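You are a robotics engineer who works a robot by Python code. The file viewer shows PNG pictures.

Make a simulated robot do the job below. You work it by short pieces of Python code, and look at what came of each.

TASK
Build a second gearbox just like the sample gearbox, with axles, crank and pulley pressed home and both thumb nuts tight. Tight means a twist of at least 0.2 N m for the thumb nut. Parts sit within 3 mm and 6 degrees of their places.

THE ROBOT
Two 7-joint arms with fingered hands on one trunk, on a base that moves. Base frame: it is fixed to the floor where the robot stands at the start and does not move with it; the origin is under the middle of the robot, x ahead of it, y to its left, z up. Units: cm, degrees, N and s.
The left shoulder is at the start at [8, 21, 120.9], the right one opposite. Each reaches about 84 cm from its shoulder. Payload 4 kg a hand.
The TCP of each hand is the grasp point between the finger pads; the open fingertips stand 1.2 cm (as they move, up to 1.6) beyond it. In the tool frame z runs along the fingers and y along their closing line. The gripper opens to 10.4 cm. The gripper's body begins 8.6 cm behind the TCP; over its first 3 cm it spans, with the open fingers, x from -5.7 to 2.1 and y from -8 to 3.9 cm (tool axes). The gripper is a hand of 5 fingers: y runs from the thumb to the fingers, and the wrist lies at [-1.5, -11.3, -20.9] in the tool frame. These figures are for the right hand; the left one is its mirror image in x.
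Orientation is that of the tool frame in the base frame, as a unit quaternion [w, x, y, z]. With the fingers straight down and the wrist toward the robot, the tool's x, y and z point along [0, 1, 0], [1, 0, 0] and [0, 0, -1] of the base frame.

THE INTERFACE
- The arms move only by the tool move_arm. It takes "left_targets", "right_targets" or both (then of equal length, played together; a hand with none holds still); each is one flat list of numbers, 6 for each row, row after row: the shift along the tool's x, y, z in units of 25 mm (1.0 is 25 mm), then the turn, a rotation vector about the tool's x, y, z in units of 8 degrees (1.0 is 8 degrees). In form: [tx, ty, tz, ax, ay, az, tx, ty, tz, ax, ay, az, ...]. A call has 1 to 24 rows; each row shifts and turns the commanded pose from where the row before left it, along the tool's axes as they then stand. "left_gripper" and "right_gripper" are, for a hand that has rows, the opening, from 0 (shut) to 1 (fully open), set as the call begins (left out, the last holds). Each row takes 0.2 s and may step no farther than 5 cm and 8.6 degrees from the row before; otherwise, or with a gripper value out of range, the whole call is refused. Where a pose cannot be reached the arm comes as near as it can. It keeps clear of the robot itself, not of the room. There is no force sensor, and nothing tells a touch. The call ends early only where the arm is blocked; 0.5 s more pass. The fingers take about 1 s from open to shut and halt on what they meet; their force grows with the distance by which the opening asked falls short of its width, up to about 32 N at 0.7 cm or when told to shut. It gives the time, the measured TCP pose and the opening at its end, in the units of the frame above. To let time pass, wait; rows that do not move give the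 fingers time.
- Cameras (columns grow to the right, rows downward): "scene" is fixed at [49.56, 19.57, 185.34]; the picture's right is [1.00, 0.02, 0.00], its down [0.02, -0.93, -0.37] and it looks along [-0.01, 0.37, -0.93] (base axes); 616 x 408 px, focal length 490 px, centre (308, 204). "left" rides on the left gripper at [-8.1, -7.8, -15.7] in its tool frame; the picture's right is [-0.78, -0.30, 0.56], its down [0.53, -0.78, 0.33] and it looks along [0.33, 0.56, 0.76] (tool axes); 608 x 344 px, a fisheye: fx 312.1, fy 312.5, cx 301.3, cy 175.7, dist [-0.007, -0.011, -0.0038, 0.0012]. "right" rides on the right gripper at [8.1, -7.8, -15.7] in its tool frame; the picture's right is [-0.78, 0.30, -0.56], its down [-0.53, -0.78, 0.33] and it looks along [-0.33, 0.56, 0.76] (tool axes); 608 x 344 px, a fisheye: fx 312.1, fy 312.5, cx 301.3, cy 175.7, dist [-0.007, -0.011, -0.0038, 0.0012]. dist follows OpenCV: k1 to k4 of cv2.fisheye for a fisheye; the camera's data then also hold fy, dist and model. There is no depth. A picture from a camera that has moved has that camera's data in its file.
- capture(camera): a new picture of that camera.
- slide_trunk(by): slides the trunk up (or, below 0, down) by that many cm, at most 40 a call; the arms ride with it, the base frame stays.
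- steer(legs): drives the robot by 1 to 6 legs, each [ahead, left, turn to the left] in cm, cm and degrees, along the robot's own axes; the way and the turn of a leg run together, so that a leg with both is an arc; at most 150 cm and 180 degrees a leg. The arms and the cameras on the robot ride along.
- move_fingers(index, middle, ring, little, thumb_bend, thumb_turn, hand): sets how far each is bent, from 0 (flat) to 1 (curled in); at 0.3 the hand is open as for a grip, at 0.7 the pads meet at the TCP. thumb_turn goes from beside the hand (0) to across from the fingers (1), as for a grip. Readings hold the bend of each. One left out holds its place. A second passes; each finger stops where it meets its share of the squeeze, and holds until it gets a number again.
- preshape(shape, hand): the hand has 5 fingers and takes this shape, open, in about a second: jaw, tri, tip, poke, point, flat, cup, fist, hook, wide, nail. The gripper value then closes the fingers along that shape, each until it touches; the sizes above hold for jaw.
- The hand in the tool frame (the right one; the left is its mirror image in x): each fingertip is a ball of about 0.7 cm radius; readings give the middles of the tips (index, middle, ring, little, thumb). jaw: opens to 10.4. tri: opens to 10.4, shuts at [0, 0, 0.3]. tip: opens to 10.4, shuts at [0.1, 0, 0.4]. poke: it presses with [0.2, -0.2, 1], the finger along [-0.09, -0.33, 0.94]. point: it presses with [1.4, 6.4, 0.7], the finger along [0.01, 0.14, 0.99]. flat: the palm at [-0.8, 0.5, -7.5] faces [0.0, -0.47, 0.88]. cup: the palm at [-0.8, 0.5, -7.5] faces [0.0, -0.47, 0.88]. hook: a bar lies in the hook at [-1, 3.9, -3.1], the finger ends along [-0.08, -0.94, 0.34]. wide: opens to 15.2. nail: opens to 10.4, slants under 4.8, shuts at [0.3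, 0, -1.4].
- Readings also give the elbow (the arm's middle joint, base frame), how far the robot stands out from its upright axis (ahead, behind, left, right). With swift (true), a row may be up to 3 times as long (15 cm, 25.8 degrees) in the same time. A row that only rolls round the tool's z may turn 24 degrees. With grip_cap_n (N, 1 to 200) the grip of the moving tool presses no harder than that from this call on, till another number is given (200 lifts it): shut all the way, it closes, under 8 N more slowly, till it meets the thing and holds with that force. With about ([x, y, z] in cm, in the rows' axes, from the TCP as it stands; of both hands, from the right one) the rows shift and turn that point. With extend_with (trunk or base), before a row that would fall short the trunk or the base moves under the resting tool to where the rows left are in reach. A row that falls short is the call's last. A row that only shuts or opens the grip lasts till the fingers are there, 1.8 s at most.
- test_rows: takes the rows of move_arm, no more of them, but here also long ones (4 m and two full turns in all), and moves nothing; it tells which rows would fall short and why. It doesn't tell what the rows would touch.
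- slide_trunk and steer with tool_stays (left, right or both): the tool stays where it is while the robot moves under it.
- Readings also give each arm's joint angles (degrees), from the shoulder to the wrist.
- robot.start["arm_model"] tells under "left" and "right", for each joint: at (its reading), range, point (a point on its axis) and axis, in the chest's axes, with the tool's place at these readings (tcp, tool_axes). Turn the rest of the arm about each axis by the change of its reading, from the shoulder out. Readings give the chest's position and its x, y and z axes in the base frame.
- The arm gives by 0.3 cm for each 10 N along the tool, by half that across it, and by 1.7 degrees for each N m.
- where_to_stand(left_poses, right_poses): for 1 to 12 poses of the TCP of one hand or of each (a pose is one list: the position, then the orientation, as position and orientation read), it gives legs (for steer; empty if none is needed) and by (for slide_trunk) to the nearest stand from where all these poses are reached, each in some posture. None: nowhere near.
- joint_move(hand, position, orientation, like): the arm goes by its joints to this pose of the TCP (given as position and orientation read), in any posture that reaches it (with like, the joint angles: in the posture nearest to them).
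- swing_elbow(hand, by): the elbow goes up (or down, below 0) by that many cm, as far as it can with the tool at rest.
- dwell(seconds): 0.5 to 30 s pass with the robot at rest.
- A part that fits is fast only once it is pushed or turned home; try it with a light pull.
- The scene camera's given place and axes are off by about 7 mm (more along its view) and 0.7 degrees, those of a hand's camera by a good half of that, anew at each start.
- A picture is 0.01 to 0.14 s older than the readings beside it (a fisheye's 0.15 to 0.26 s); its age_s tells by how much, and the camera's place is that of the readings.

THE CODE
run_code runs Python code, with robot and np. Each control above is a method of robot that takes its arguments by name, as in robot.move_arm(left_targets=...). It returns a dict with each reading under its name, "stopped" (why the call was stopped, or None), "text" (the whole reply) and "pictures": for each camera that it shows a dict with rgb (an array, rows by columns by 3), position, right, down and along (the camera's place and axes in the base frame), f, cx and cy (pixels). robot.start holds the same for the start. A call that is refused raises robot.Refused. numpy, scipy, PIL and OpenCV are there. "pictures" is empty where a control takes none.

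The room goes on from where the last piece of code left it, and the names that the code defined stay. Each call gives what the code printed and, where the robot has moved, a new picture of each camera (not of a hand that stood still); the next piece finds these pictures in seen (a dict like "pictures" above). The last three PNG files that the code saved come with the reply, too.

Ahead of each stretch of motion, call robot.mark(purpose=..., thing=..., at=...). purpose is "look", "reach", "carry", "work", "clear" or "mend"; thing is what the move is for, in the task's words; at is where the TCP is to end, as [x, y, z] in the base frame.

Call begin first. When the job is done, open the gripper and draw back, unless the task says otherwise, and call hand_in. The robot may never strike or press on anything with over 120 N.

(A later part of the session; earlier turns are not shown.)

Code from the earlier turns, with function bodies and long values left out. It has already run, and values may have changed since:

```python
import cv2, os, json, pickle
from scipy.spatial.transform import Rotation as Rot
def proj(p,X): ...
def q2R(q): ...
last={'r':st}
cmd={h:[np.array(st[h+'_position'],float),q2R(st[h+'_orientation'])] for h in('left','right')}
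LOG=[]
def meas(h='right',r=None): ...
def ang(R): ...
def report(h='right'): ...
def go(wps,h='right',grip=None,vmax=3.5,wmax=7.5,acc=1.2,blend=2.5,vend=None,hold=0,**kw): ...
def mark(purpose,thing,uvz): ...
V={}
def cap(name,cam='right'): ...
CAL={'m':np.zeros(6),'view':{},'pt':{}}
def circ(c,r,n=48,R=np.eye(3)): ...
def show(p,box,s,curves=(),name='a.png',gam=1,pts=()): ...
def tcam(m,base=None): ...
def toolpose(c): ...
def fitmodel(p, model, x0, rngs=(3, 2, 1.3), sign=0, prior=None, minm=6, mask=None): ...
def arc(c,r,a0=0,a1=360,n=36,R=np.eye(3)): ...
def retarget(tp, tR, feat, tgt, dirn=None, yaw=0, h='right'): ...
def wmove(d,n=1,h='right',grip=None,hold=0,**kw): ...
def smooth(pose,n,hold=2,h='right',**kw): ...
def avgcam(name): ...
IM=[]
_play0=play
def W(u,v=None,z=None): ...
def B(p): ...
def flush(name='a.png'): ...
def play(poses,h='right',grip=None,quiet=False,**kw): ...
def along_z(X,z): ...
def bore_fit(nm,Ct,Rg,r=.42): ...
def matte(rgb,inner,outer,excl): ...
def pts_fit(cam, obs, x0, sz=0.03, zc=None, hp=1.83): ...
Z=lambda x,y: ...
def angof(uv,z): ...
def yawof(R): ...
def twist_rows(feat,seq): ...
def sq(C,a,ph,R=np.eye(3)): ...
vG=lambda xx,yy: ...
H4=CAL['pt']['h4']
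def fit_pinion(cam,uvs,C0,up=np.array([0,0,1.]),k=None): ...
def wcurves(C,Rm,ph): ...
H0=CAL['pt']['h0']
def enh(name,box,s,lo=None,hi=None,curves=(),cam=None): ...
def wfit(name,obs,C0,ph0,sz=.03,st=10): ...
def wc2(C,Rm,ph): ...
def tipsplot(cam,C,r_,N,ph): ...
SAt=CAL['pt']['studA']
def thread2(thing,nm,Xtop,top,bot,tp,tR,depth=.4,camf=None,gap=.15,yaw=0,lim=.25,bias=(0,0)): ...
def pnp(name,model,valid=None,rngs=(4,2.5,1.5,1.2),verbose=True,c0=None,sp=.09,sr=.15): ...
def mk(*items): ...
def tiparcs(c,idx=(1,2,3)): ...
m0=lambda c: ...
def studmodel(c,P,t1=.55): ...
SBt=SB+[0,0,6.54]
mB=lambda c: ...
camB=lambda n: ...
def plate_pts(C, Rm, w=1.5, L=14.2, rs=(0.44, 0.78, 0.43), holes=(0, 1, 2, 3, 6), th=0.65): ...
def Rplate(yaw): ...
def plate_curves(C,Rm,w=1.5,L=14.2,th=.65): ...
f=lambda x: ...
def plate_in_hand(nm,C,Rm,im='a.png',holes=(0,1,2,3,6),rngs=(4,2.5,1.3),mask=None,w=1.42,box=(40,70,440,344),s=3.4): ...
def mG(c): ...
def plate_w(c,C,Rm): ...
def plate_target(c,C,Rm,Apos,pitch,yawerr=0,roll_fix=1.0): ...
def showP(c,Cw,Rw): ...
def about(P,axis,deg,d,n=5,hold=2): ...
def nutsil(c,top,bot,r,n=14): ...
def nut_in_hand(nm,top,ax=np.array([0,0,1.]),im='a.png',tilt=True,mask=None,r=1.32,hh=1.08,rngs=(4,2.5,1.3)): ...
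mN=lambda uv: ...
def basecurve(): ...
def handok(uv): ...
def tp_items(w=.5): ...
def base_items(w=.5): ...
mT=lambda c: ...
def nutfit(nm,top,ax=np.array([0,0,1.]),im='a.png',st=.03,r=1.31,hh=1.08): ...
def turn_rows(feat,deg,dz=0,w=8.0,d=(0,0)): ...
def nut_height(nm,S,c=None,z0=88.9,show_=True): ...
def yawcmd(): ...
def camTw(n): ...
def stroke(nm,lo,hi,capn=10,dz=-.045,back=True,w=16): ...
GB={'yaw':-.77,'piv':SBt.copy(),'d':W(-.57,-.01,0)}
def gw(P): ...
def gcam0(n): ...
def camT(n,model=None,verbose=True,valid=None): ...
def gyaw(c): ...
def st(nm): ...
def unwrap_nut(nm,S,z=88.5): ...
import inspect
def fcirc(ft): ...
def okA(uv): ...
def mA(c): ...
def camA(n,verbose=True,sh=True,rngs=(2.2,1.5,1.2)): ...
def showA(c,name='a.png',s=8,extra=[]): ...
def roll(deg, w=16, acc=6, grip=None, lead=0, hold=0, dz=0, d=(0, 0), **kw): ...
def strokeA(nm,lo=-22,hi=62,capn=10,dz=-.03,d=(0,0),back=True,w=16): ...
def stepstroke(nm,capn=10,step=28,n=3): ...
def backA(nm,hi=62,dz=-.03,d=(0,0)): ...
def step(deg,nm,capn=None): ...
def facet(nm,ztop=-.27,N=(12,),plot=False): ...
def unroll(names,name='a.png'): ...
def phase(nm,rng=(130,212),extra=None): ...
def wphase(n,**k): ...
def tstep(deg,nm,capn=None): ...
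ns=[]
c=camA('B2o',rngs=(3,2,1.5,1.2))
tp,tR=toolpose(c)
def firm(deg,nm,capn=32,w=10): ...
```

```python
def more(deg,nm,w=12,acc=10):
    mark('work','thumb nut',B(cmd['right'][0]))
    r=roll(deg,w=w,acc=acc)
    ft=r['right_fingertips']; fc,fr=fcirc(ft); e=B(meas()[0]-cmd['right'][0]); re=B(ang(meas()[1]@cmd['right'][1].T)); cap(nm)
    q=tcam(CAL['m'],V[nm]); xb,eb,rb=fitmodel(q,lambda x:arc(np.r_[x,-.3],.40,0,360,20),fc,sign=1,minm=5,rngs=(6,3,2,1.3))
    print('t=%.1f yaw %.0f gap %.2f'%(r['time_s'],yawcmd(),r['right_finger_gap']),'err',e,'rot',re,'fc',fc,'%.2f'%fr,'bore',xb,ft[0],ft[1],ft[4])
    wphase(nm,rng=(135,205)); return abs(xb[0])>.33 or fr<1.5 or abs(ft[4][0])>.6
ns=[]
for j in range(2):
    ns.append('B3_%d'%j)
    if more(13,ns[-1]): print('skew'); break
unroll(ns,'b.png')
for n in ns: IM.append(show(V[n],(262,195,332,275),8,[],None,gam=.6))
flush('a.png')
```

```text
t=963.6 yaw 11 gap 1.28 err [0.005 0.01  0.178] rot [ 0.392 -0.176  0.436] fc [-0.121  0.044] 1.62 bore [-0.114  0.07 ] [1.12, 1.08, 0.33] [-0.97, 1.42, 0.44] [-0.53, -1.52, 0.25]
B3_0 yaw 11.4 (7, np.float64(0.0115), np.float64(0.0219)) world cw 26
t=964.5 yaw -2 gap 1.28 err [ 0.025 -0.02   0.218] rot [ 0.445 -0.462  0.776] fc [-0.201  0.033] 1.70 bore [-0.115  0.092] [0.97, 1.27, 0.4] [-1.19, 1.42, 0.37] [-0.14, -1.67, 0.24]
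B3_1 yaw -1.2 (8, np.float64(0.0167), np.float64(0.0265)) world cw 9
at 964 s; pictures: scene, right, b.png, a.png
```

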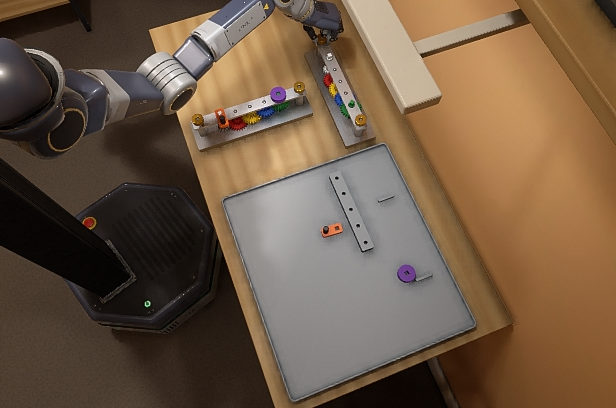

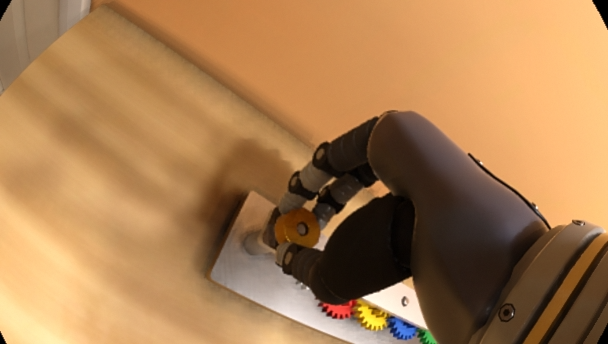

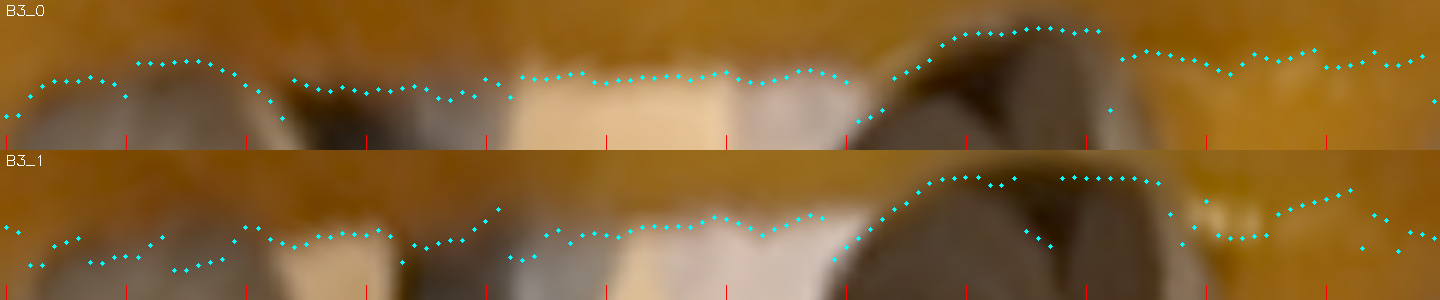

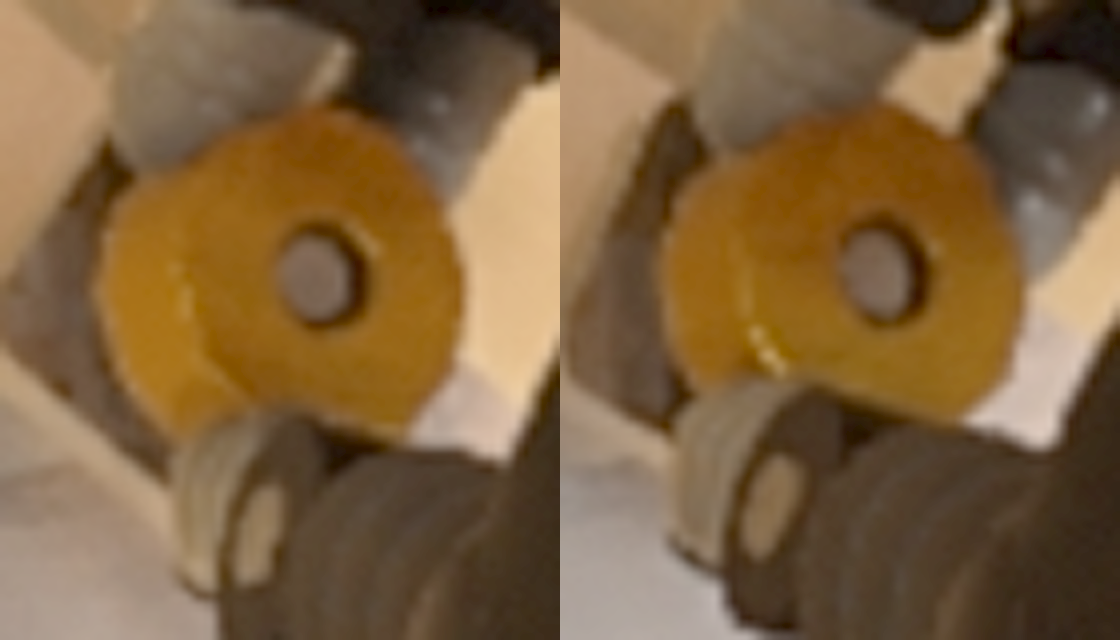

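```python
mark('clear','thumb nut',B(cmd['right'][0]))
j0=np.array(last['r']['right_joint angles']); report()
r=wmove((0,0,0),1,grip=.40,grip_cap_n=8); j1=np.array(r['right_joint angles']); print(j0,j1,j1-j0)
cap('B4o'); wphase('B4o',rng=(110,240)); unroll(['B4o'],'b.png')
c=camA('B4o',rngs=(3,2,1.5,1.2)); tp,tR=toolpose(c); print('drift',B(tp-toolpose(gcam0('B4o'))[0])); nut_height('B4o',SAt,c,88.53)
```

```text
t=964.5 right uvz [86.617 75.145 88.21 ] err [ 0.025 -0.02   0.218] rot err [ 0.445 -0.462  0.776] gap 1.28 stopped None
t=966.0 right uvz [86.746 74.931 88.35 ] err [ 0.154 -0.234  0.358] rot err [ 0.221 -0.333 -0.209] gap 4.14 stopped None
[-20.   51.2  19.8  42.  -33.9 -58.8  32.7] [-20.1  51.4  19.6  41.8 -34.6 -59.4  33.9] [-0.1  0.2 -0.2 -0.2 -0.7 -0.6  1.2]
B4o yaw -2.2 (7, np.float64(0.0186), np.float64(0.0314)) world cw 9
pnp B4o [ 0.038  0.11  -0.063 -0.127 -0.087  0.057] med 0.18 n 19
drift [-0.333  0.021 -0.074]
B4o nut top z 88.544 [-0.    -0.001  0.428] res 0.29
at 966 s; pictures: scene, right, b.png, a.png
```

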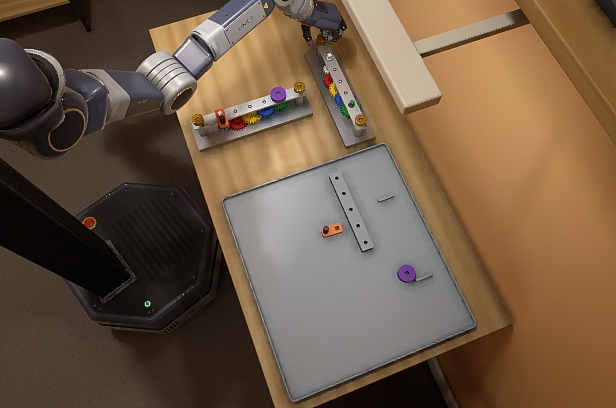

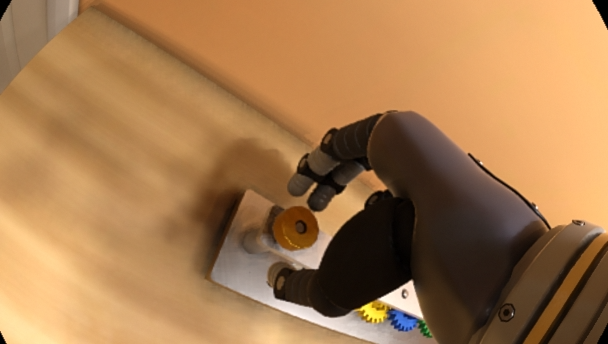

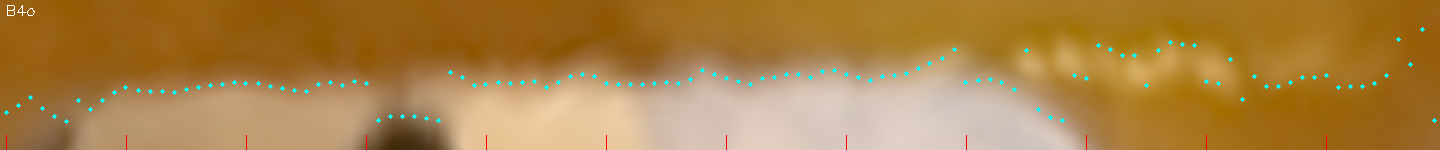

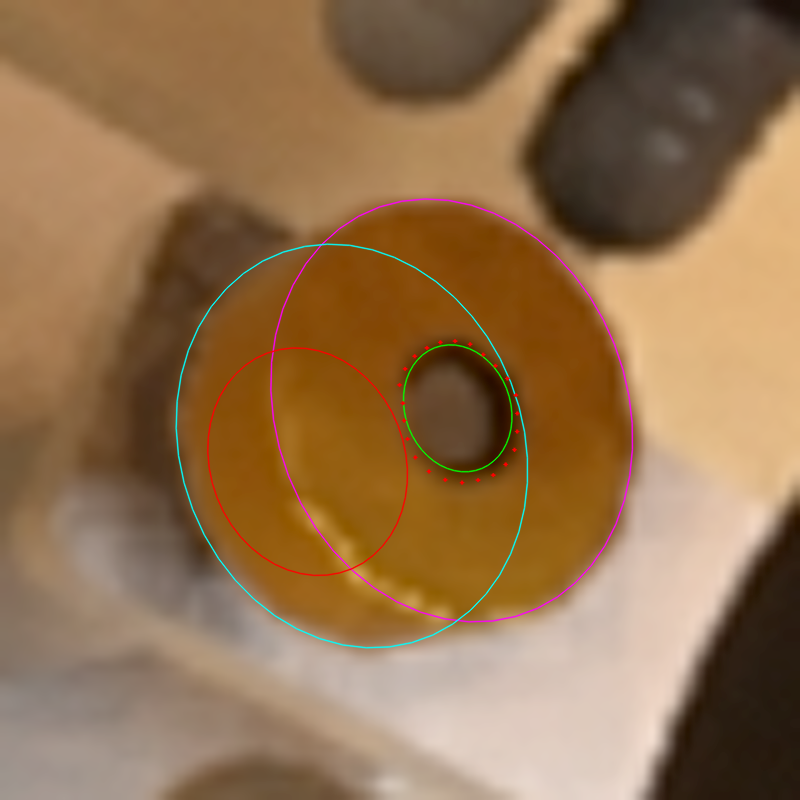

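```python
SB=gw(SBt); b_=B(SB); p=B(cmd['right'][0]); print(b_,p)
mark('clear','thumb nut',(p[0],p[1],90.8))
e=(b_[0]-.05,b_[1]+.12,89.9)
mark('reach','thumb nut',e)
r=go([(p[0],p[1],91.2,0),(e[0],e[1]+2,91.5,52),(*e,56)],blend=1.5,vend=.3,hold=2)
cap('C0'); c=camT('C0'); tp,tR=toolpose(c); print(B(tp-SBt),B(gw(tp)),B(meas()[0]))
h=nut_height('C0',SBt,c,88.535)
```

```text
[86.38  50.05  88.337] [86.592 75.164 87.992]
t=969.6 right uvz [86.467 50.108 90.21 ] err [ 0.137 -0.062  0.31 ] rot err [ 0.405 -0.215 -0.402] gap 4.08 stopped None
pnp C0 [-0.015  0.139 -0.023 -0.008 -0.371 -0.09 ] med 0.14 n 144
[ 0.007 -0.04   1.742] [86.386 50.01  90.079] [86.467 50.108 90.21 ]
C0 nut top z 88.536 [ 0.    -0.001  0.447] res 0.24
at 970 s; pictures: scene, right, a.png
```

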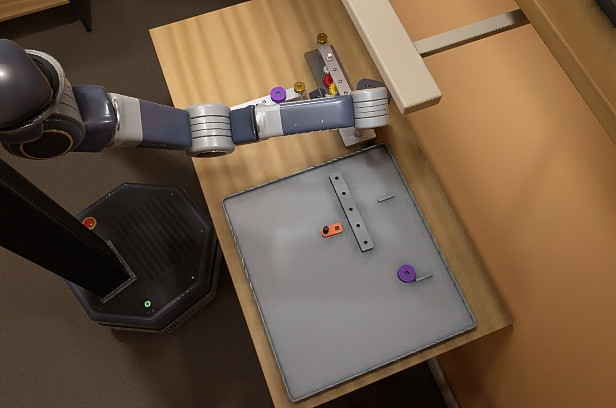

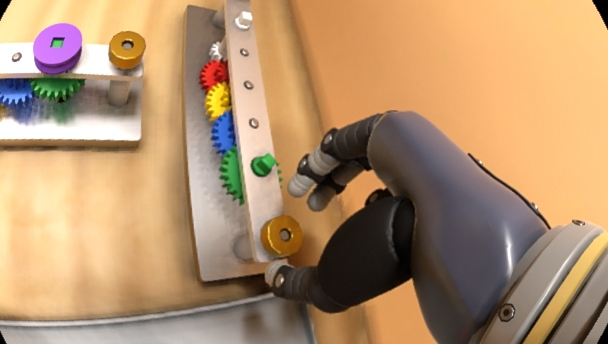

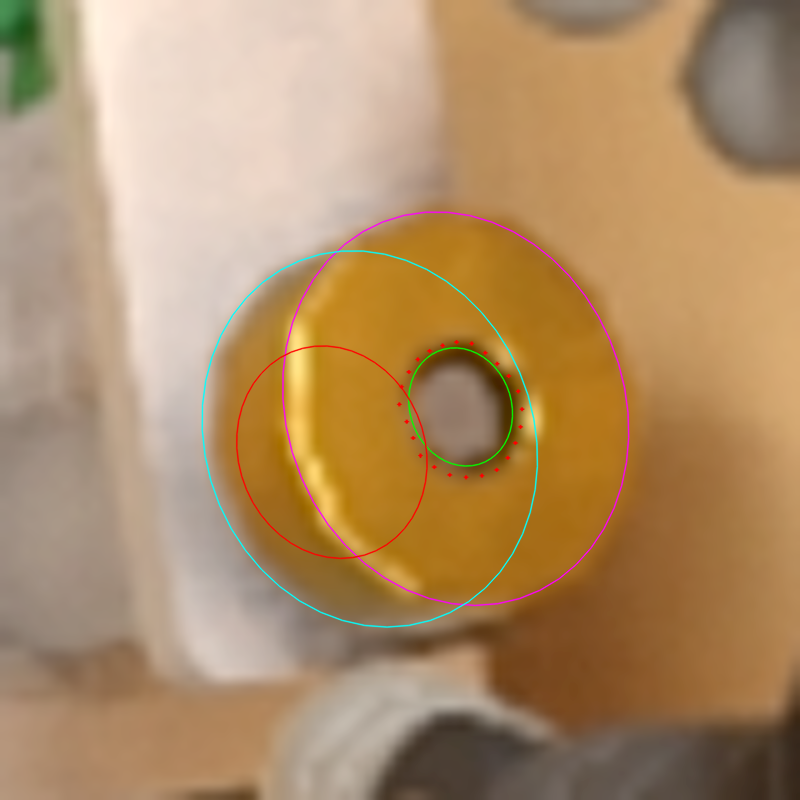

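```python
p0,R0=cmd['right']; p1=p0+W(0,.04,-1.88); mark('reach','thumb nut',B(p1))
r=smooth((p1,R0),4,hold=2,grip=.34)
cap('C1'); c=camT('C1'); tp,tR=toolpose(c); print('nut in tool',tR.T@(np.r_[SBt[:2],88.535]-tp)); wphase('C1',rng=(110,240)); unroll(['C1'],'b.png')
```

```text
t=970.9 right uvz [86.357 50.023 88.22 ] err [ 0.027 -0.187  0.2  ] rot err [ 0.459 -0.114 -0.402] gap 3.7 stopped None
pnp C1 [-0.016  0.002 -0.035 -0.009 -0.399 -0.147] med 0.14 n 127
nut in tool [-0.042  0.05  -0.324]
C1 yaw 55.6 (24, np.float64(0.024), np.float64(0.0351)) world cw 28
at 971 s; pictures: scene, right, b.png
```

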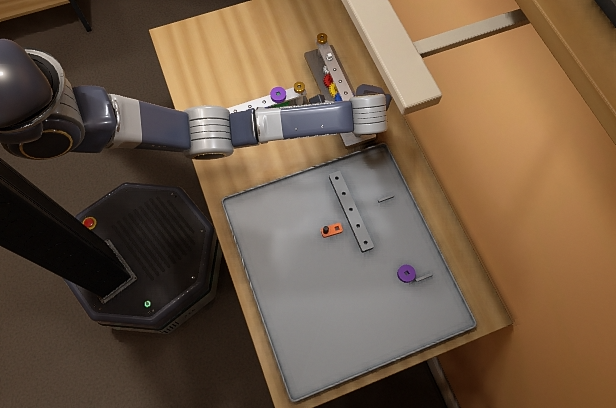

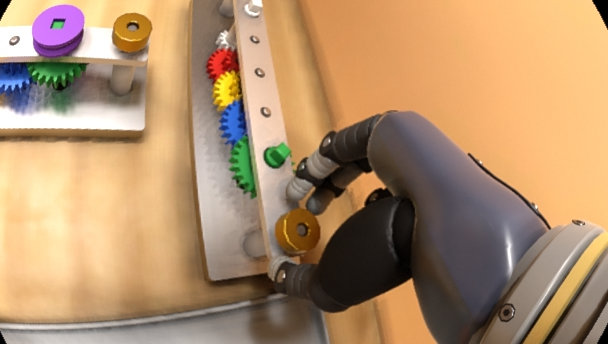

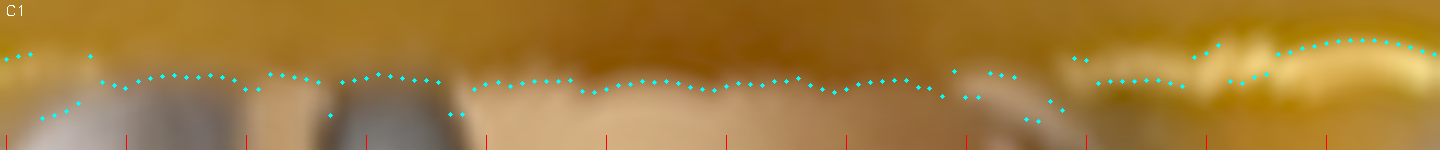

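```python
firm(22,'C2')
ft=last['r']['right_fingertips']; fc,fr=fcirc(ft); ns=['C2']
if abs(fc[0])<.3 and fr>1.5:
    for j in range(3):
        ns.append('C3_%d'%j)
        if more(12,ns[-1]): print('skew'); break
        if B(ang(meas()[1]@cmd['right'][1].T))[2]>.55: print('wound'); break
unroll(ns,'b.png')
for n in ns: IM.append(show(V[n],(262,195,332,275),6,[],None,gam=.6))
flush('a.png')
```

```text
t=973.4 yaw 34 gap 1.43 err [-0.18  -0.007  0.14 ] rot [ 0.339 -0.127  0.283] fc [-0.332  0.151] 1.68 bore [-0.32   0.174] [0.99, 1.19, 0.39] [-1.4, 1.45, 0.4] [-0.4, -1.53, 0.2]
C2 yaw 34.3 (4, np.float64(0.0193), np.float64(0.0344)) world cw 30
at 973 s; pictures: scene, right, b.png, a.png
```

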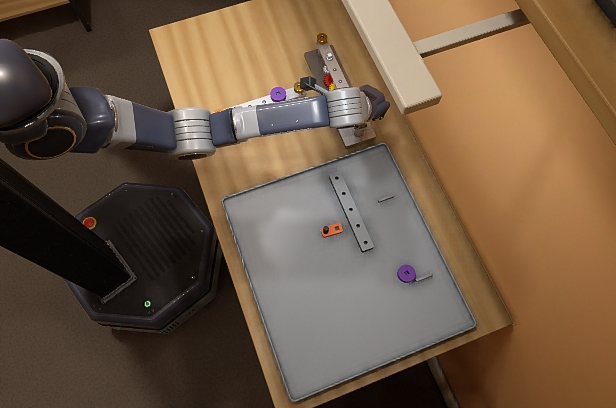

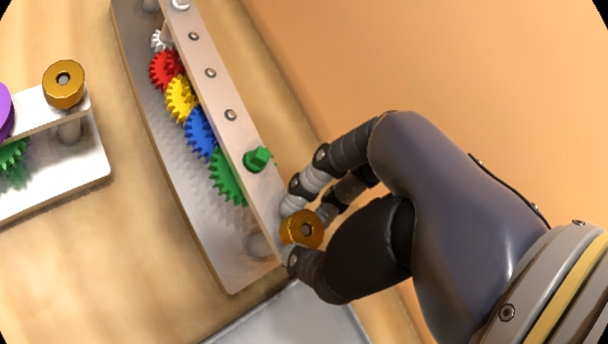

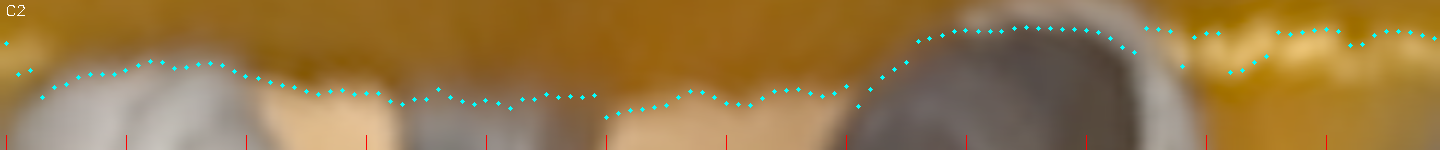

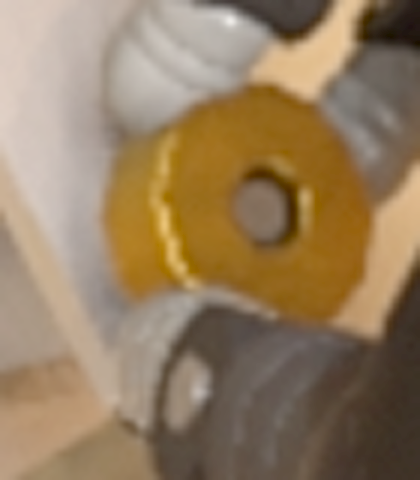

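```python
ns=[]
for j in range(2):
    ns.append('C3_%d'%j); more(12,ns[-1])
    ft=last['r']['right_fingertips']; fc,fr=fcirc(ft)
    if abs(fc[0])>.5 or fr<1.5: print('skew'); break
    if B(ang(meas()[1]@cmd['right'][1].T))[2]>.75: print('wound'); break
unroll(ns,'b.png')
for n in ns: IM.append(show(V[n],(262,195,332,275),6,[],None,gam=.6))
flush('a.png')
```

```text
t=975.0 yaw 22 gap 1.33 err [-0.017  0.024  0.23 ] rot [0.324 0.    0.099] fc [-0.233  0.034] 1.70 bore [0.019 0.125] [1.07, 1.12, 0.44] [-0.75, 1.65, 0.42] [-0.31, -1.66, 0.22]
C3_0 yaw 22.1 (24, np.float64(0.0262), np.float64(0.0415)) world cw 2
t=976.0 yaw 10 gap 1.31 err [0.386 0.034 0.38 ] rot [ 0.271 -0.517  0.258] fc [-1.144  8.016] 7.73 bore [-1.115  8.495] [0.52, 0.47, 0.21] [-1.29, 0.29, -0.2] [1.62, 0.8, -0.84]
C3_1 yaw 10.3 (15, np.float64(0.0204), np.float64(0.0317)) world cw 5
skew
at 976 s; pictures: scene, right, b.png, a.png
```

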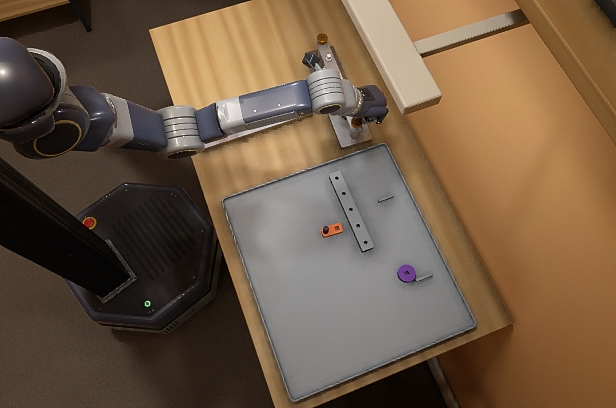

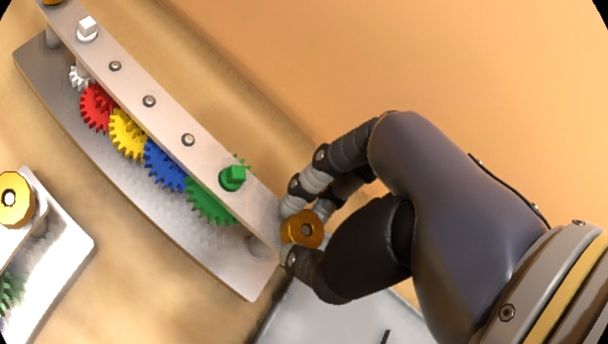

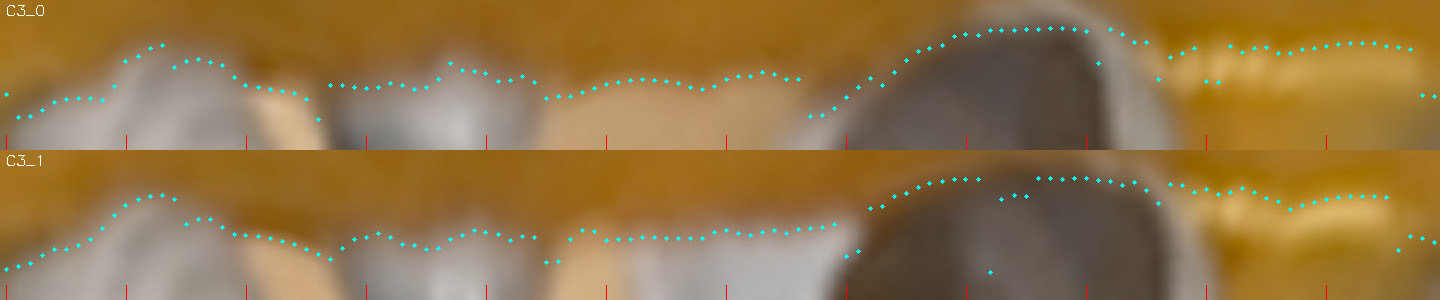

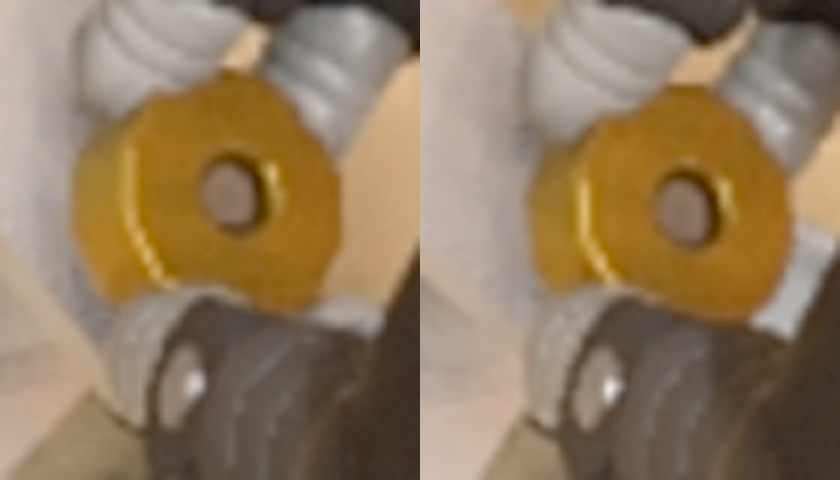

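```python
mark('mend','thumb nut',B(cmd['right'][0]))
sc0=robot.capture(camera='scene')['pictures']['scene']; cap('C4a')
r=wmove((0,0,0),1,grip=.45,grip_cap_n=8); print(r['right_fingertips'])
cap('C4'); sc1=robot.capture(camera='scene')['pictures']['scene']
for s_ in (CAL['sc_last'],sc0,sc1): IM.append(show(s_,(280,20,400,160),4,[],None))
flush('a.png'); show(V['C4a'],(0,0,608,344),2,[],'b.png');
```

```text
t=978.7 right uvz [86.287 50.116 88.22 ] err [-0.043 -0.094  0.2  ] rot err [ 0.289 -0.356 -0.054] gap 4.75 stopped None
[[0.81, 3.05, 0.37], [-0.94, 2.99, 0.35], [-2.49, -0.81, -5.55], [-3.68, -0.82, -6.18], [0.03, -3.21, 0.29]]
at 979 s; pictures: scene, right, a.png, b.png
```

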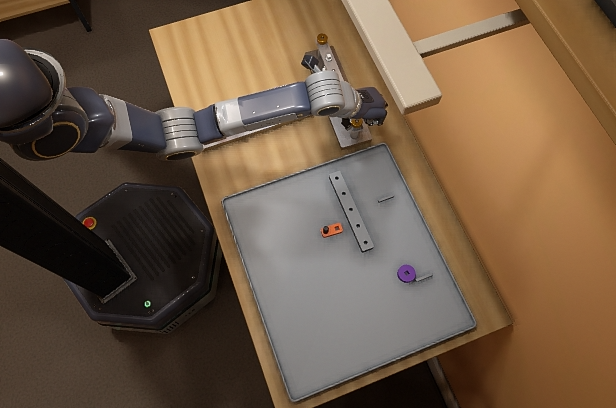

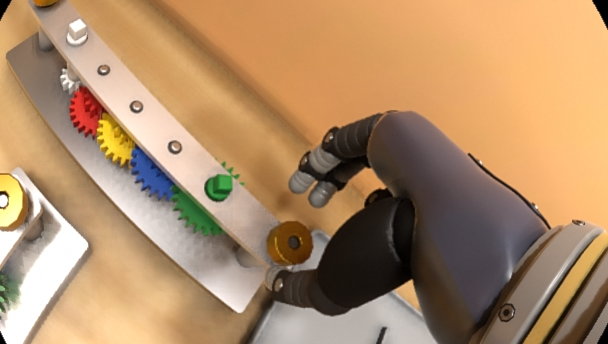

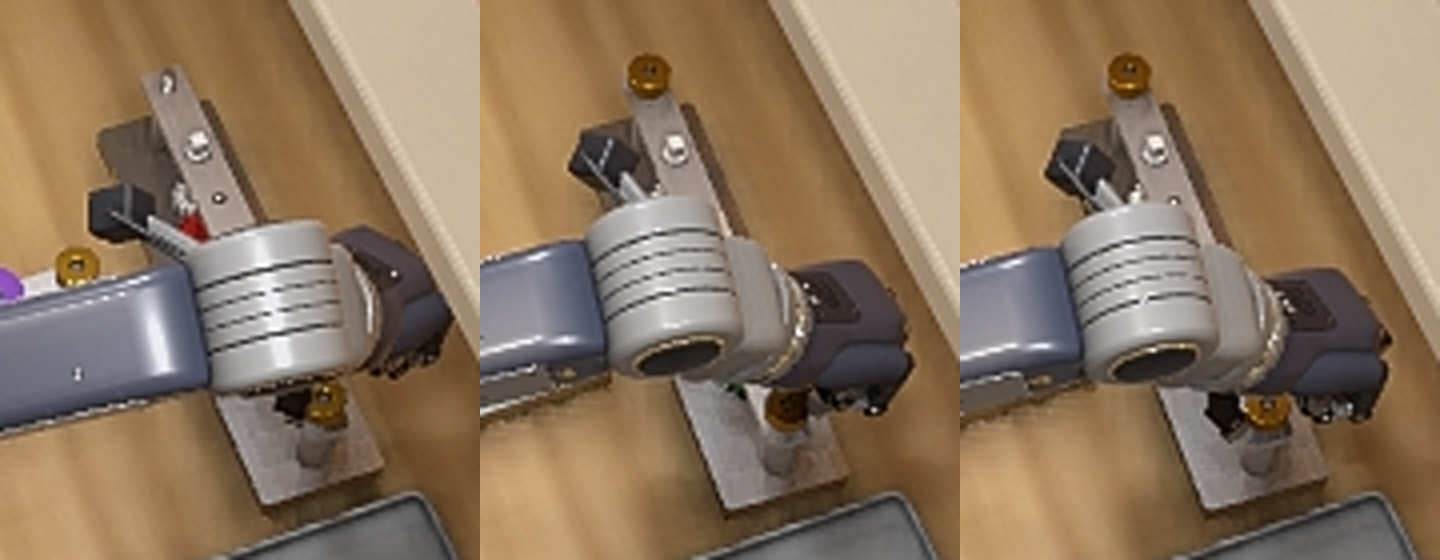

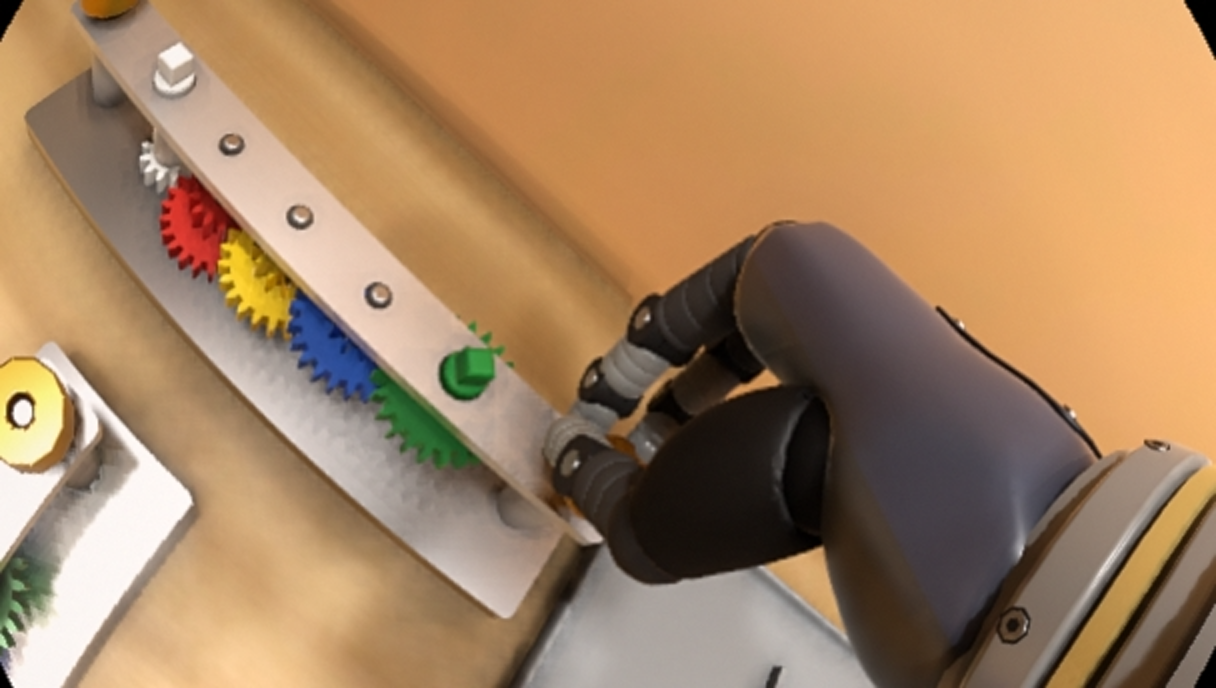

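```python
GB_old=dict(GB)
GB={'yaw':-3.0,'piv':SBt,'d':W(-1.6,-.1,0)}
for it in range(3):
    c=camT('C4'); t_,R_=toolpose(c); ta,Ra=toolpose(avgcam('C4'))
    yw=np.degrees(np.arctan2(B(Ra[:,1])[1],B(Ra[:,1])[0]))-gyaw(c)
    GB['yaw']=yw+.15; GB['d']=np.zeros(3); d=ta-gw(t_); GB['d']=np.r_[d[:2],0]; print(GB['yaw'],B(GB['d']),d[2])
print(B(gw(SBt)),B(gw(SAt)))
tp,tR=toolpose(c); nt=tR.T@(np.r_[SBt[:2],88.535]-tp); print('nut in tool',nt)
show(c,(0,0,400,344),3,[circ(np.r_[SBt[:2],88.535],1.31),circ(np.r_[SAt[:2],88.535],1.31),circ(np.r_[H4[:2],87.05],.72),circ(np.r_[H0[:2],87.05],.72)],'a.png',pts=CAL['e']);
def facet(nm,ztop=-.27,x0=None):
    q=tcam(CAL['m'],V[nm]); a_=q['rgb'].astype(float)
    x0=FX0.get(nm,[-.1,-.05,ztop]); ztop=x0[2]
    xb,eb,rb=fitmodel(q,lambda x:arc(np.r_[x,ztop],.40,0,360,20),x0[:2],sign=1,minm=5,rngs=(6,3,2,1.3))
    C=np.r_[xb,ztop]; th=np.radians(np.arange(0,360,3.)); rr=np.arange(.9,1.7,.01)
    P=C+np.stack([np.outer(np.cos(th),rr),np.outer(np.sin(th),rr),0*np.outer(th,rr)],-1)
    uv=proj(q,P.reshape(-1,3)).reshape(len(th),len(rr),2)
    im=np.stack([cv2.remap(a_[...,k].astype(np.float32),uv[...,0].astype(np.float32),uv[...,1].astype(np.float32),cv2.INTER_CUBIC) for k in range(3)],-1)
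    g=np.linalg.norm(im[:,6:]-im[:,:-6],axis=2); rm=rr[3:-3]; sel=(rm>1.1)&(rm<1.5); g=g*sel
    k=g.argmax(1); re=[]
    for i in range(len(th)):
        w=np.clip(g[i]-.7*g[i,k[i]],0,None)*(np.abs(rm-rm[k[i]])<.08); re.append((w*rm).sum()/w.sum())
    return np.degrees(th),np.array(re),g.max(1),im
FX0={'C4':nt}
wphase('C4',rng=(60,225)); unroll(['C1','C4'],'b.png')
```

```text
pnp C4 [ 0.102  0.05  -0.105 -0.005 -0.156 -0.291] med 0.12 n 152
-3.1210313733670856 [-1.53  -0.039  0.   ] -0.10045882799163053
pnp C4 [ 0.079 -0.035 -0.078 -0.017 -0.096 -0.18 ] med 0.12 n 152
-3.131017343164402 [-1.526 -0.035  0.   ] -0.10234407850457217
pnp C4 [ 0.077 -0.041 -0.077 -0.019 -0.092 -0.171] med 0.12 n 152
-3.131820933891595 [-1.525 -0.035  0.   ] -0.10241585398551933
[85.425 50.025 88.337] [86.643 75.026 88.336]
nut in tool [ 0.095 -0.89  -0.175]
C4 yaw 9.9 (14, np.float64(0.0194), np.float64(0.0283)) world cw 4
at 979 s; pictures: a.png, b.png
```

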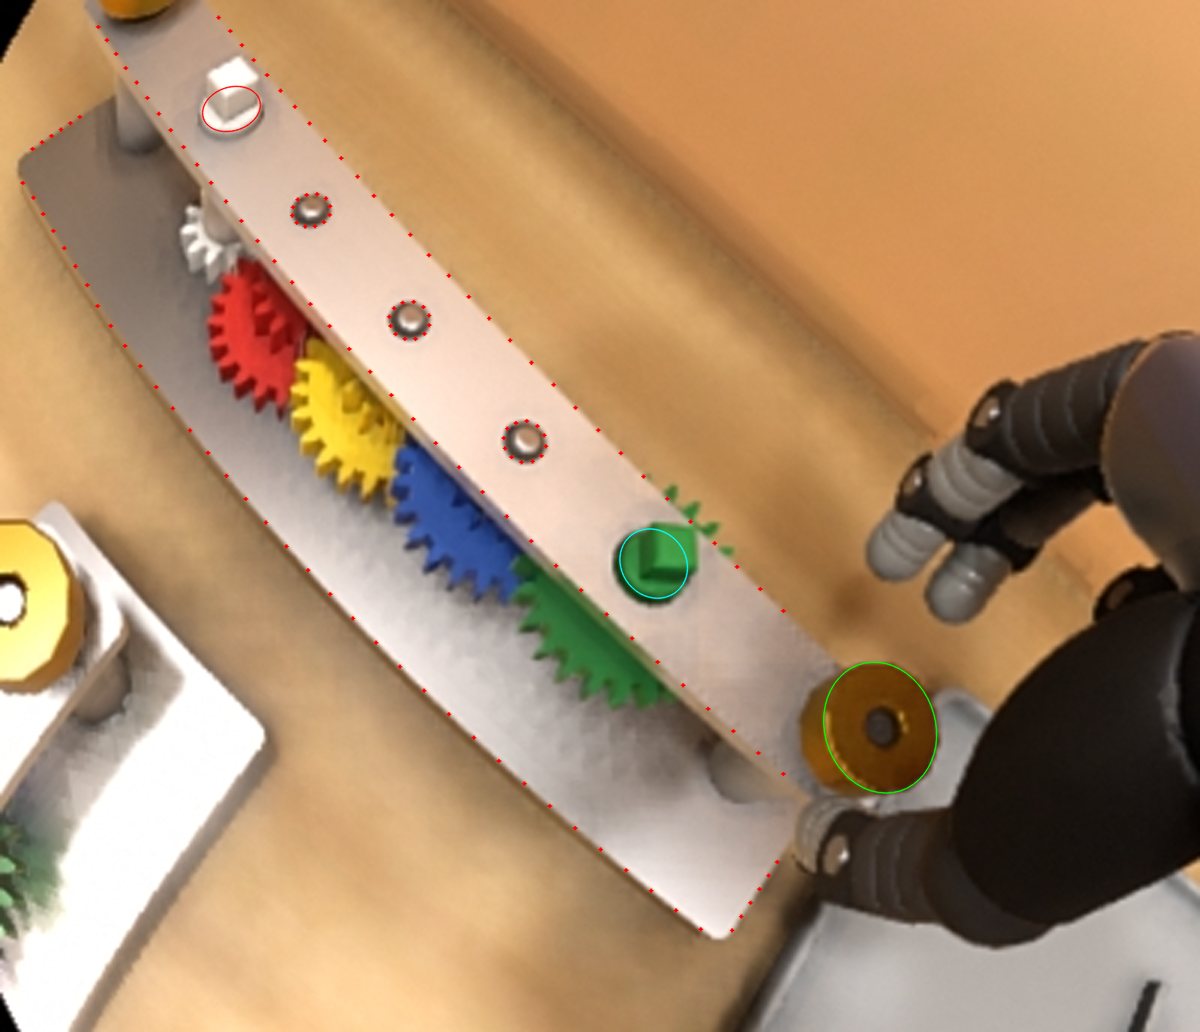

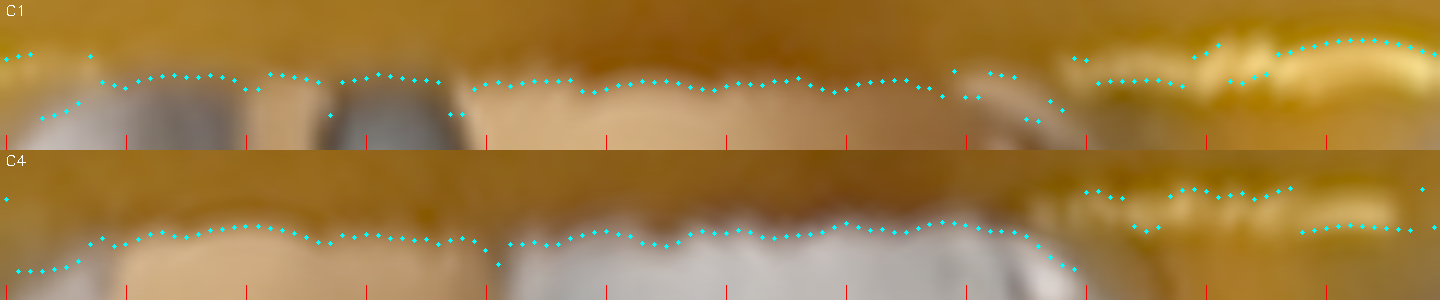

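```python
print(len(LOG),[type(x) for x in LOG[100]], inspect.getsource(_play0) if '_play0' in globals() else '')
import re as _re
def parse(t):
    o={}
    for k in ('time_s','right_position','right_orientation','right_joint angles','right_fingertips','right_finger_gap'):
        m=_re.search(_re.escape(k)+r': (.*)',t)
        if m: o[k]=np.array(eval(m.group(1)))
    m=_re.search(r'right_shape: (\w+)',t); o['shape']=m.group(1) if m else None
    return o
L=[parse(x[2]) for x in LOG]
for i,x in enumerate(LOG):
    if x[0]=='right' and x[1] is not None:
        try:
            cp,cR=x[1][-1] if len(x[1])!=2 or np.ndim(x[1][0])!=1 else x[1]
        except Exception as ex: continue
        o=L[i]; e=B(o['right_position']-cp); re_=B(ang(q2R(o['right_orientation'])@cR.T))
        if np.linalg.norm(e-[.1,-.15,.15])>.55: print(i,o['time_s'],o['shape'],'err',e,'rot',re_)
```

```text
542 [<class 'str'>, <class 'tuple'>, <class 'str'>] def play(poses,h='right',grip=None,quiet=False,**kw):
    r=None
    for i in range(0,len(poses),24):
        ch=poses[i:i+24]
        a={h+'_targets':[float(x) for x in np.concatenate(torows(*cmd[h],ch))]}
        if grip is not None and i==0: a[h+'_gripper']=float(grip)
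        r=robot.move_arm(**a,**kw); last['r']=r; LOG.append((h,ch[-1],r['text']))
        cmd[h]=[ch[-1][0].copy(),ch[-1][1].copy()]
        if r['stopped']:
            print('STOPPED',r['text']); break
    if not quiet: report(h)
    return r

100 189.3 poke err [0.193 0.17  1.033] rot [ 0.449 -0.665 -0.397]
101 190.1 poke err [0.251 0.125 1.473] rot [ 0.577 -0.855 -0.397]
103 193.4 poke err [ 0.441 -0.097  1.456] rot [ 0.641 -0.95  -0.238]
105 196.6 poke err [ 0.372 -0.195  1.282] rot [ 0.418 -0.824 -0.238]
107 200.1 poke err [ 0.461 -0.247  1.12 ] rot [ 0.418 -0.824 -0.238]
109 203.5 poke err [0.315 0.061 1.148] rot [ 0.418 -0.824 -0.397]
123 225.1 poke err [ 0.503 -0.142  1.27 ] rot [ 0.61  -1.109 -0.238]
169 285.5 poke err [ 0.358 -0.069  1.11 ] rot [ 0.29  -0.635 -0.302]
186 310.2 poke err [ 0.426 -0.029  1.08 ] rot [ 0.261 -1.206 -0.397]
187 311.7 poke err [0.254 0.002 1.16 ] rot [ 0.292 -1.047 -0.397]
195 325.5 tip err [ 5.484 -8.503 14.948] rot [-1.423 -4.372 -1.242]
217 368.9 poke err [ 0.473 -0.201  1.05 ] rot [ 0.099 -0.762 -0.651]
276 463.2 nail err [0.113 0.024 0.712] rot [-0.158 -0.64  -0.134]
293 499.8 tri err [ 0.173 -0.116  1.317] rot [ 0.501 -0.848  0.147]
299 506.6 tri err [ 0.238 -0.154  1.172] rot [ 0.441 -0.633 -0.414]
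at 979 s; pictures: none, as the robot has not moved
```

```python
pz=retarget(tp,tR,np.array([0.03,0,-.46]),np.r_[SBt[:2],88.535],np.array([0,0,1.]),50)
mark('mend','thumb nut',B(pz[0]))
p0,R0=cmd['right']; rv=Rot.from_matrix(R0.T@pz[1]).as_rotvec(); ts=np.array([.05,.17,.33,.5,.66,.8,.92,.98,1,1,1])
r=play([(p0+(pz[0]-p0)*min(1,2.2*t_),R0@Rot.from_rotvec(rv*t_).as_matrix()) for t_ in ts])
cap('C5'); c=camT('C5'); tp,tR=toolpose(c); nt=tR.T@(np.r_[SBt[:2],88.535]-tp); print('nut in tool',nt,B(gw(tp)),B(tR[:,2])); FX0['C5']=nt; wphase('C5',rng=(110,240))
```

```text
t=981.0 right uvz [85.477 49.979 87.89 ] err [ 0.015 -0.153  0.155] rot err [-0.087  0.031 -0.147] gap 4.75 stopped None
pnp C5 [ 0.063 -0.012  0.061  0.047 -0.172  0.109] med 0.16 n 122
nut in tool [ 0.076 -0.052 -0.648] [85.512 50.03  87.886] [-0.007 -0.004 -1.   ]
C5 yaw 59.9 (5, np.float64(0.0165), np.float64(0.0284)) world cw 5
at 981 s; pictures: scene, right
```

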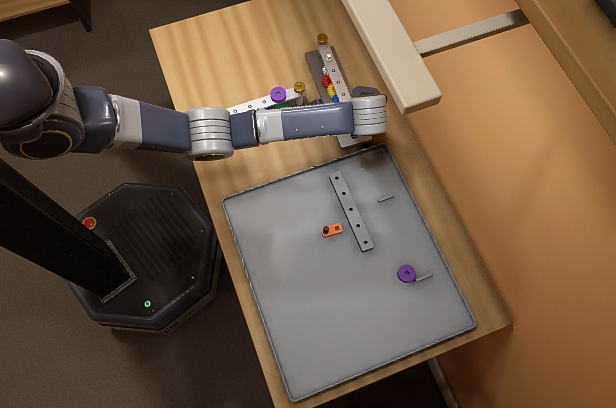

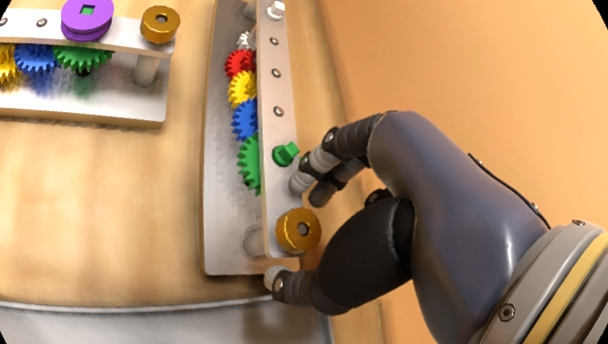

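```python
mark('mend','thumb nut',B(cmd['right'][0])+[0,0,.17])
r=wmove((0,0,.17),1,grip=.33,hold=1)
FX0['C6']=[0,0,-.47]
firm(26,'C6')
ns=['C6']
for n in ns: IM.append(show(V[n],(262,195,332,275),6,[],None,gam=.6))
flush('a.png'); unroll(ns,'b.png')
```

```text
t=981.9 right uvz [85.373 50.097 88.13 ] err [-0.089 -0.036  0.225] rot err [-0.088  0.031 -0.261] gap 3.43 stopped None
t=984.3 yaw 34 gap 1.43 err [-0.083  0.005  0.185] rot [ 0.423 -0.278  0.283] fc [-0.145 -0.129] 1.73 bore [-0.113 -0.011] [0.71, 1.38, 0.42] [-1.26, 1.2, 0.29] [-0.9, -1.69, 0.06]
C6 yaw 34.3 (11, np.float64(0.0251), np.float64(0.0392)) world cw 7
at 984 s; pictures: scene, right, a.png, b.png
```

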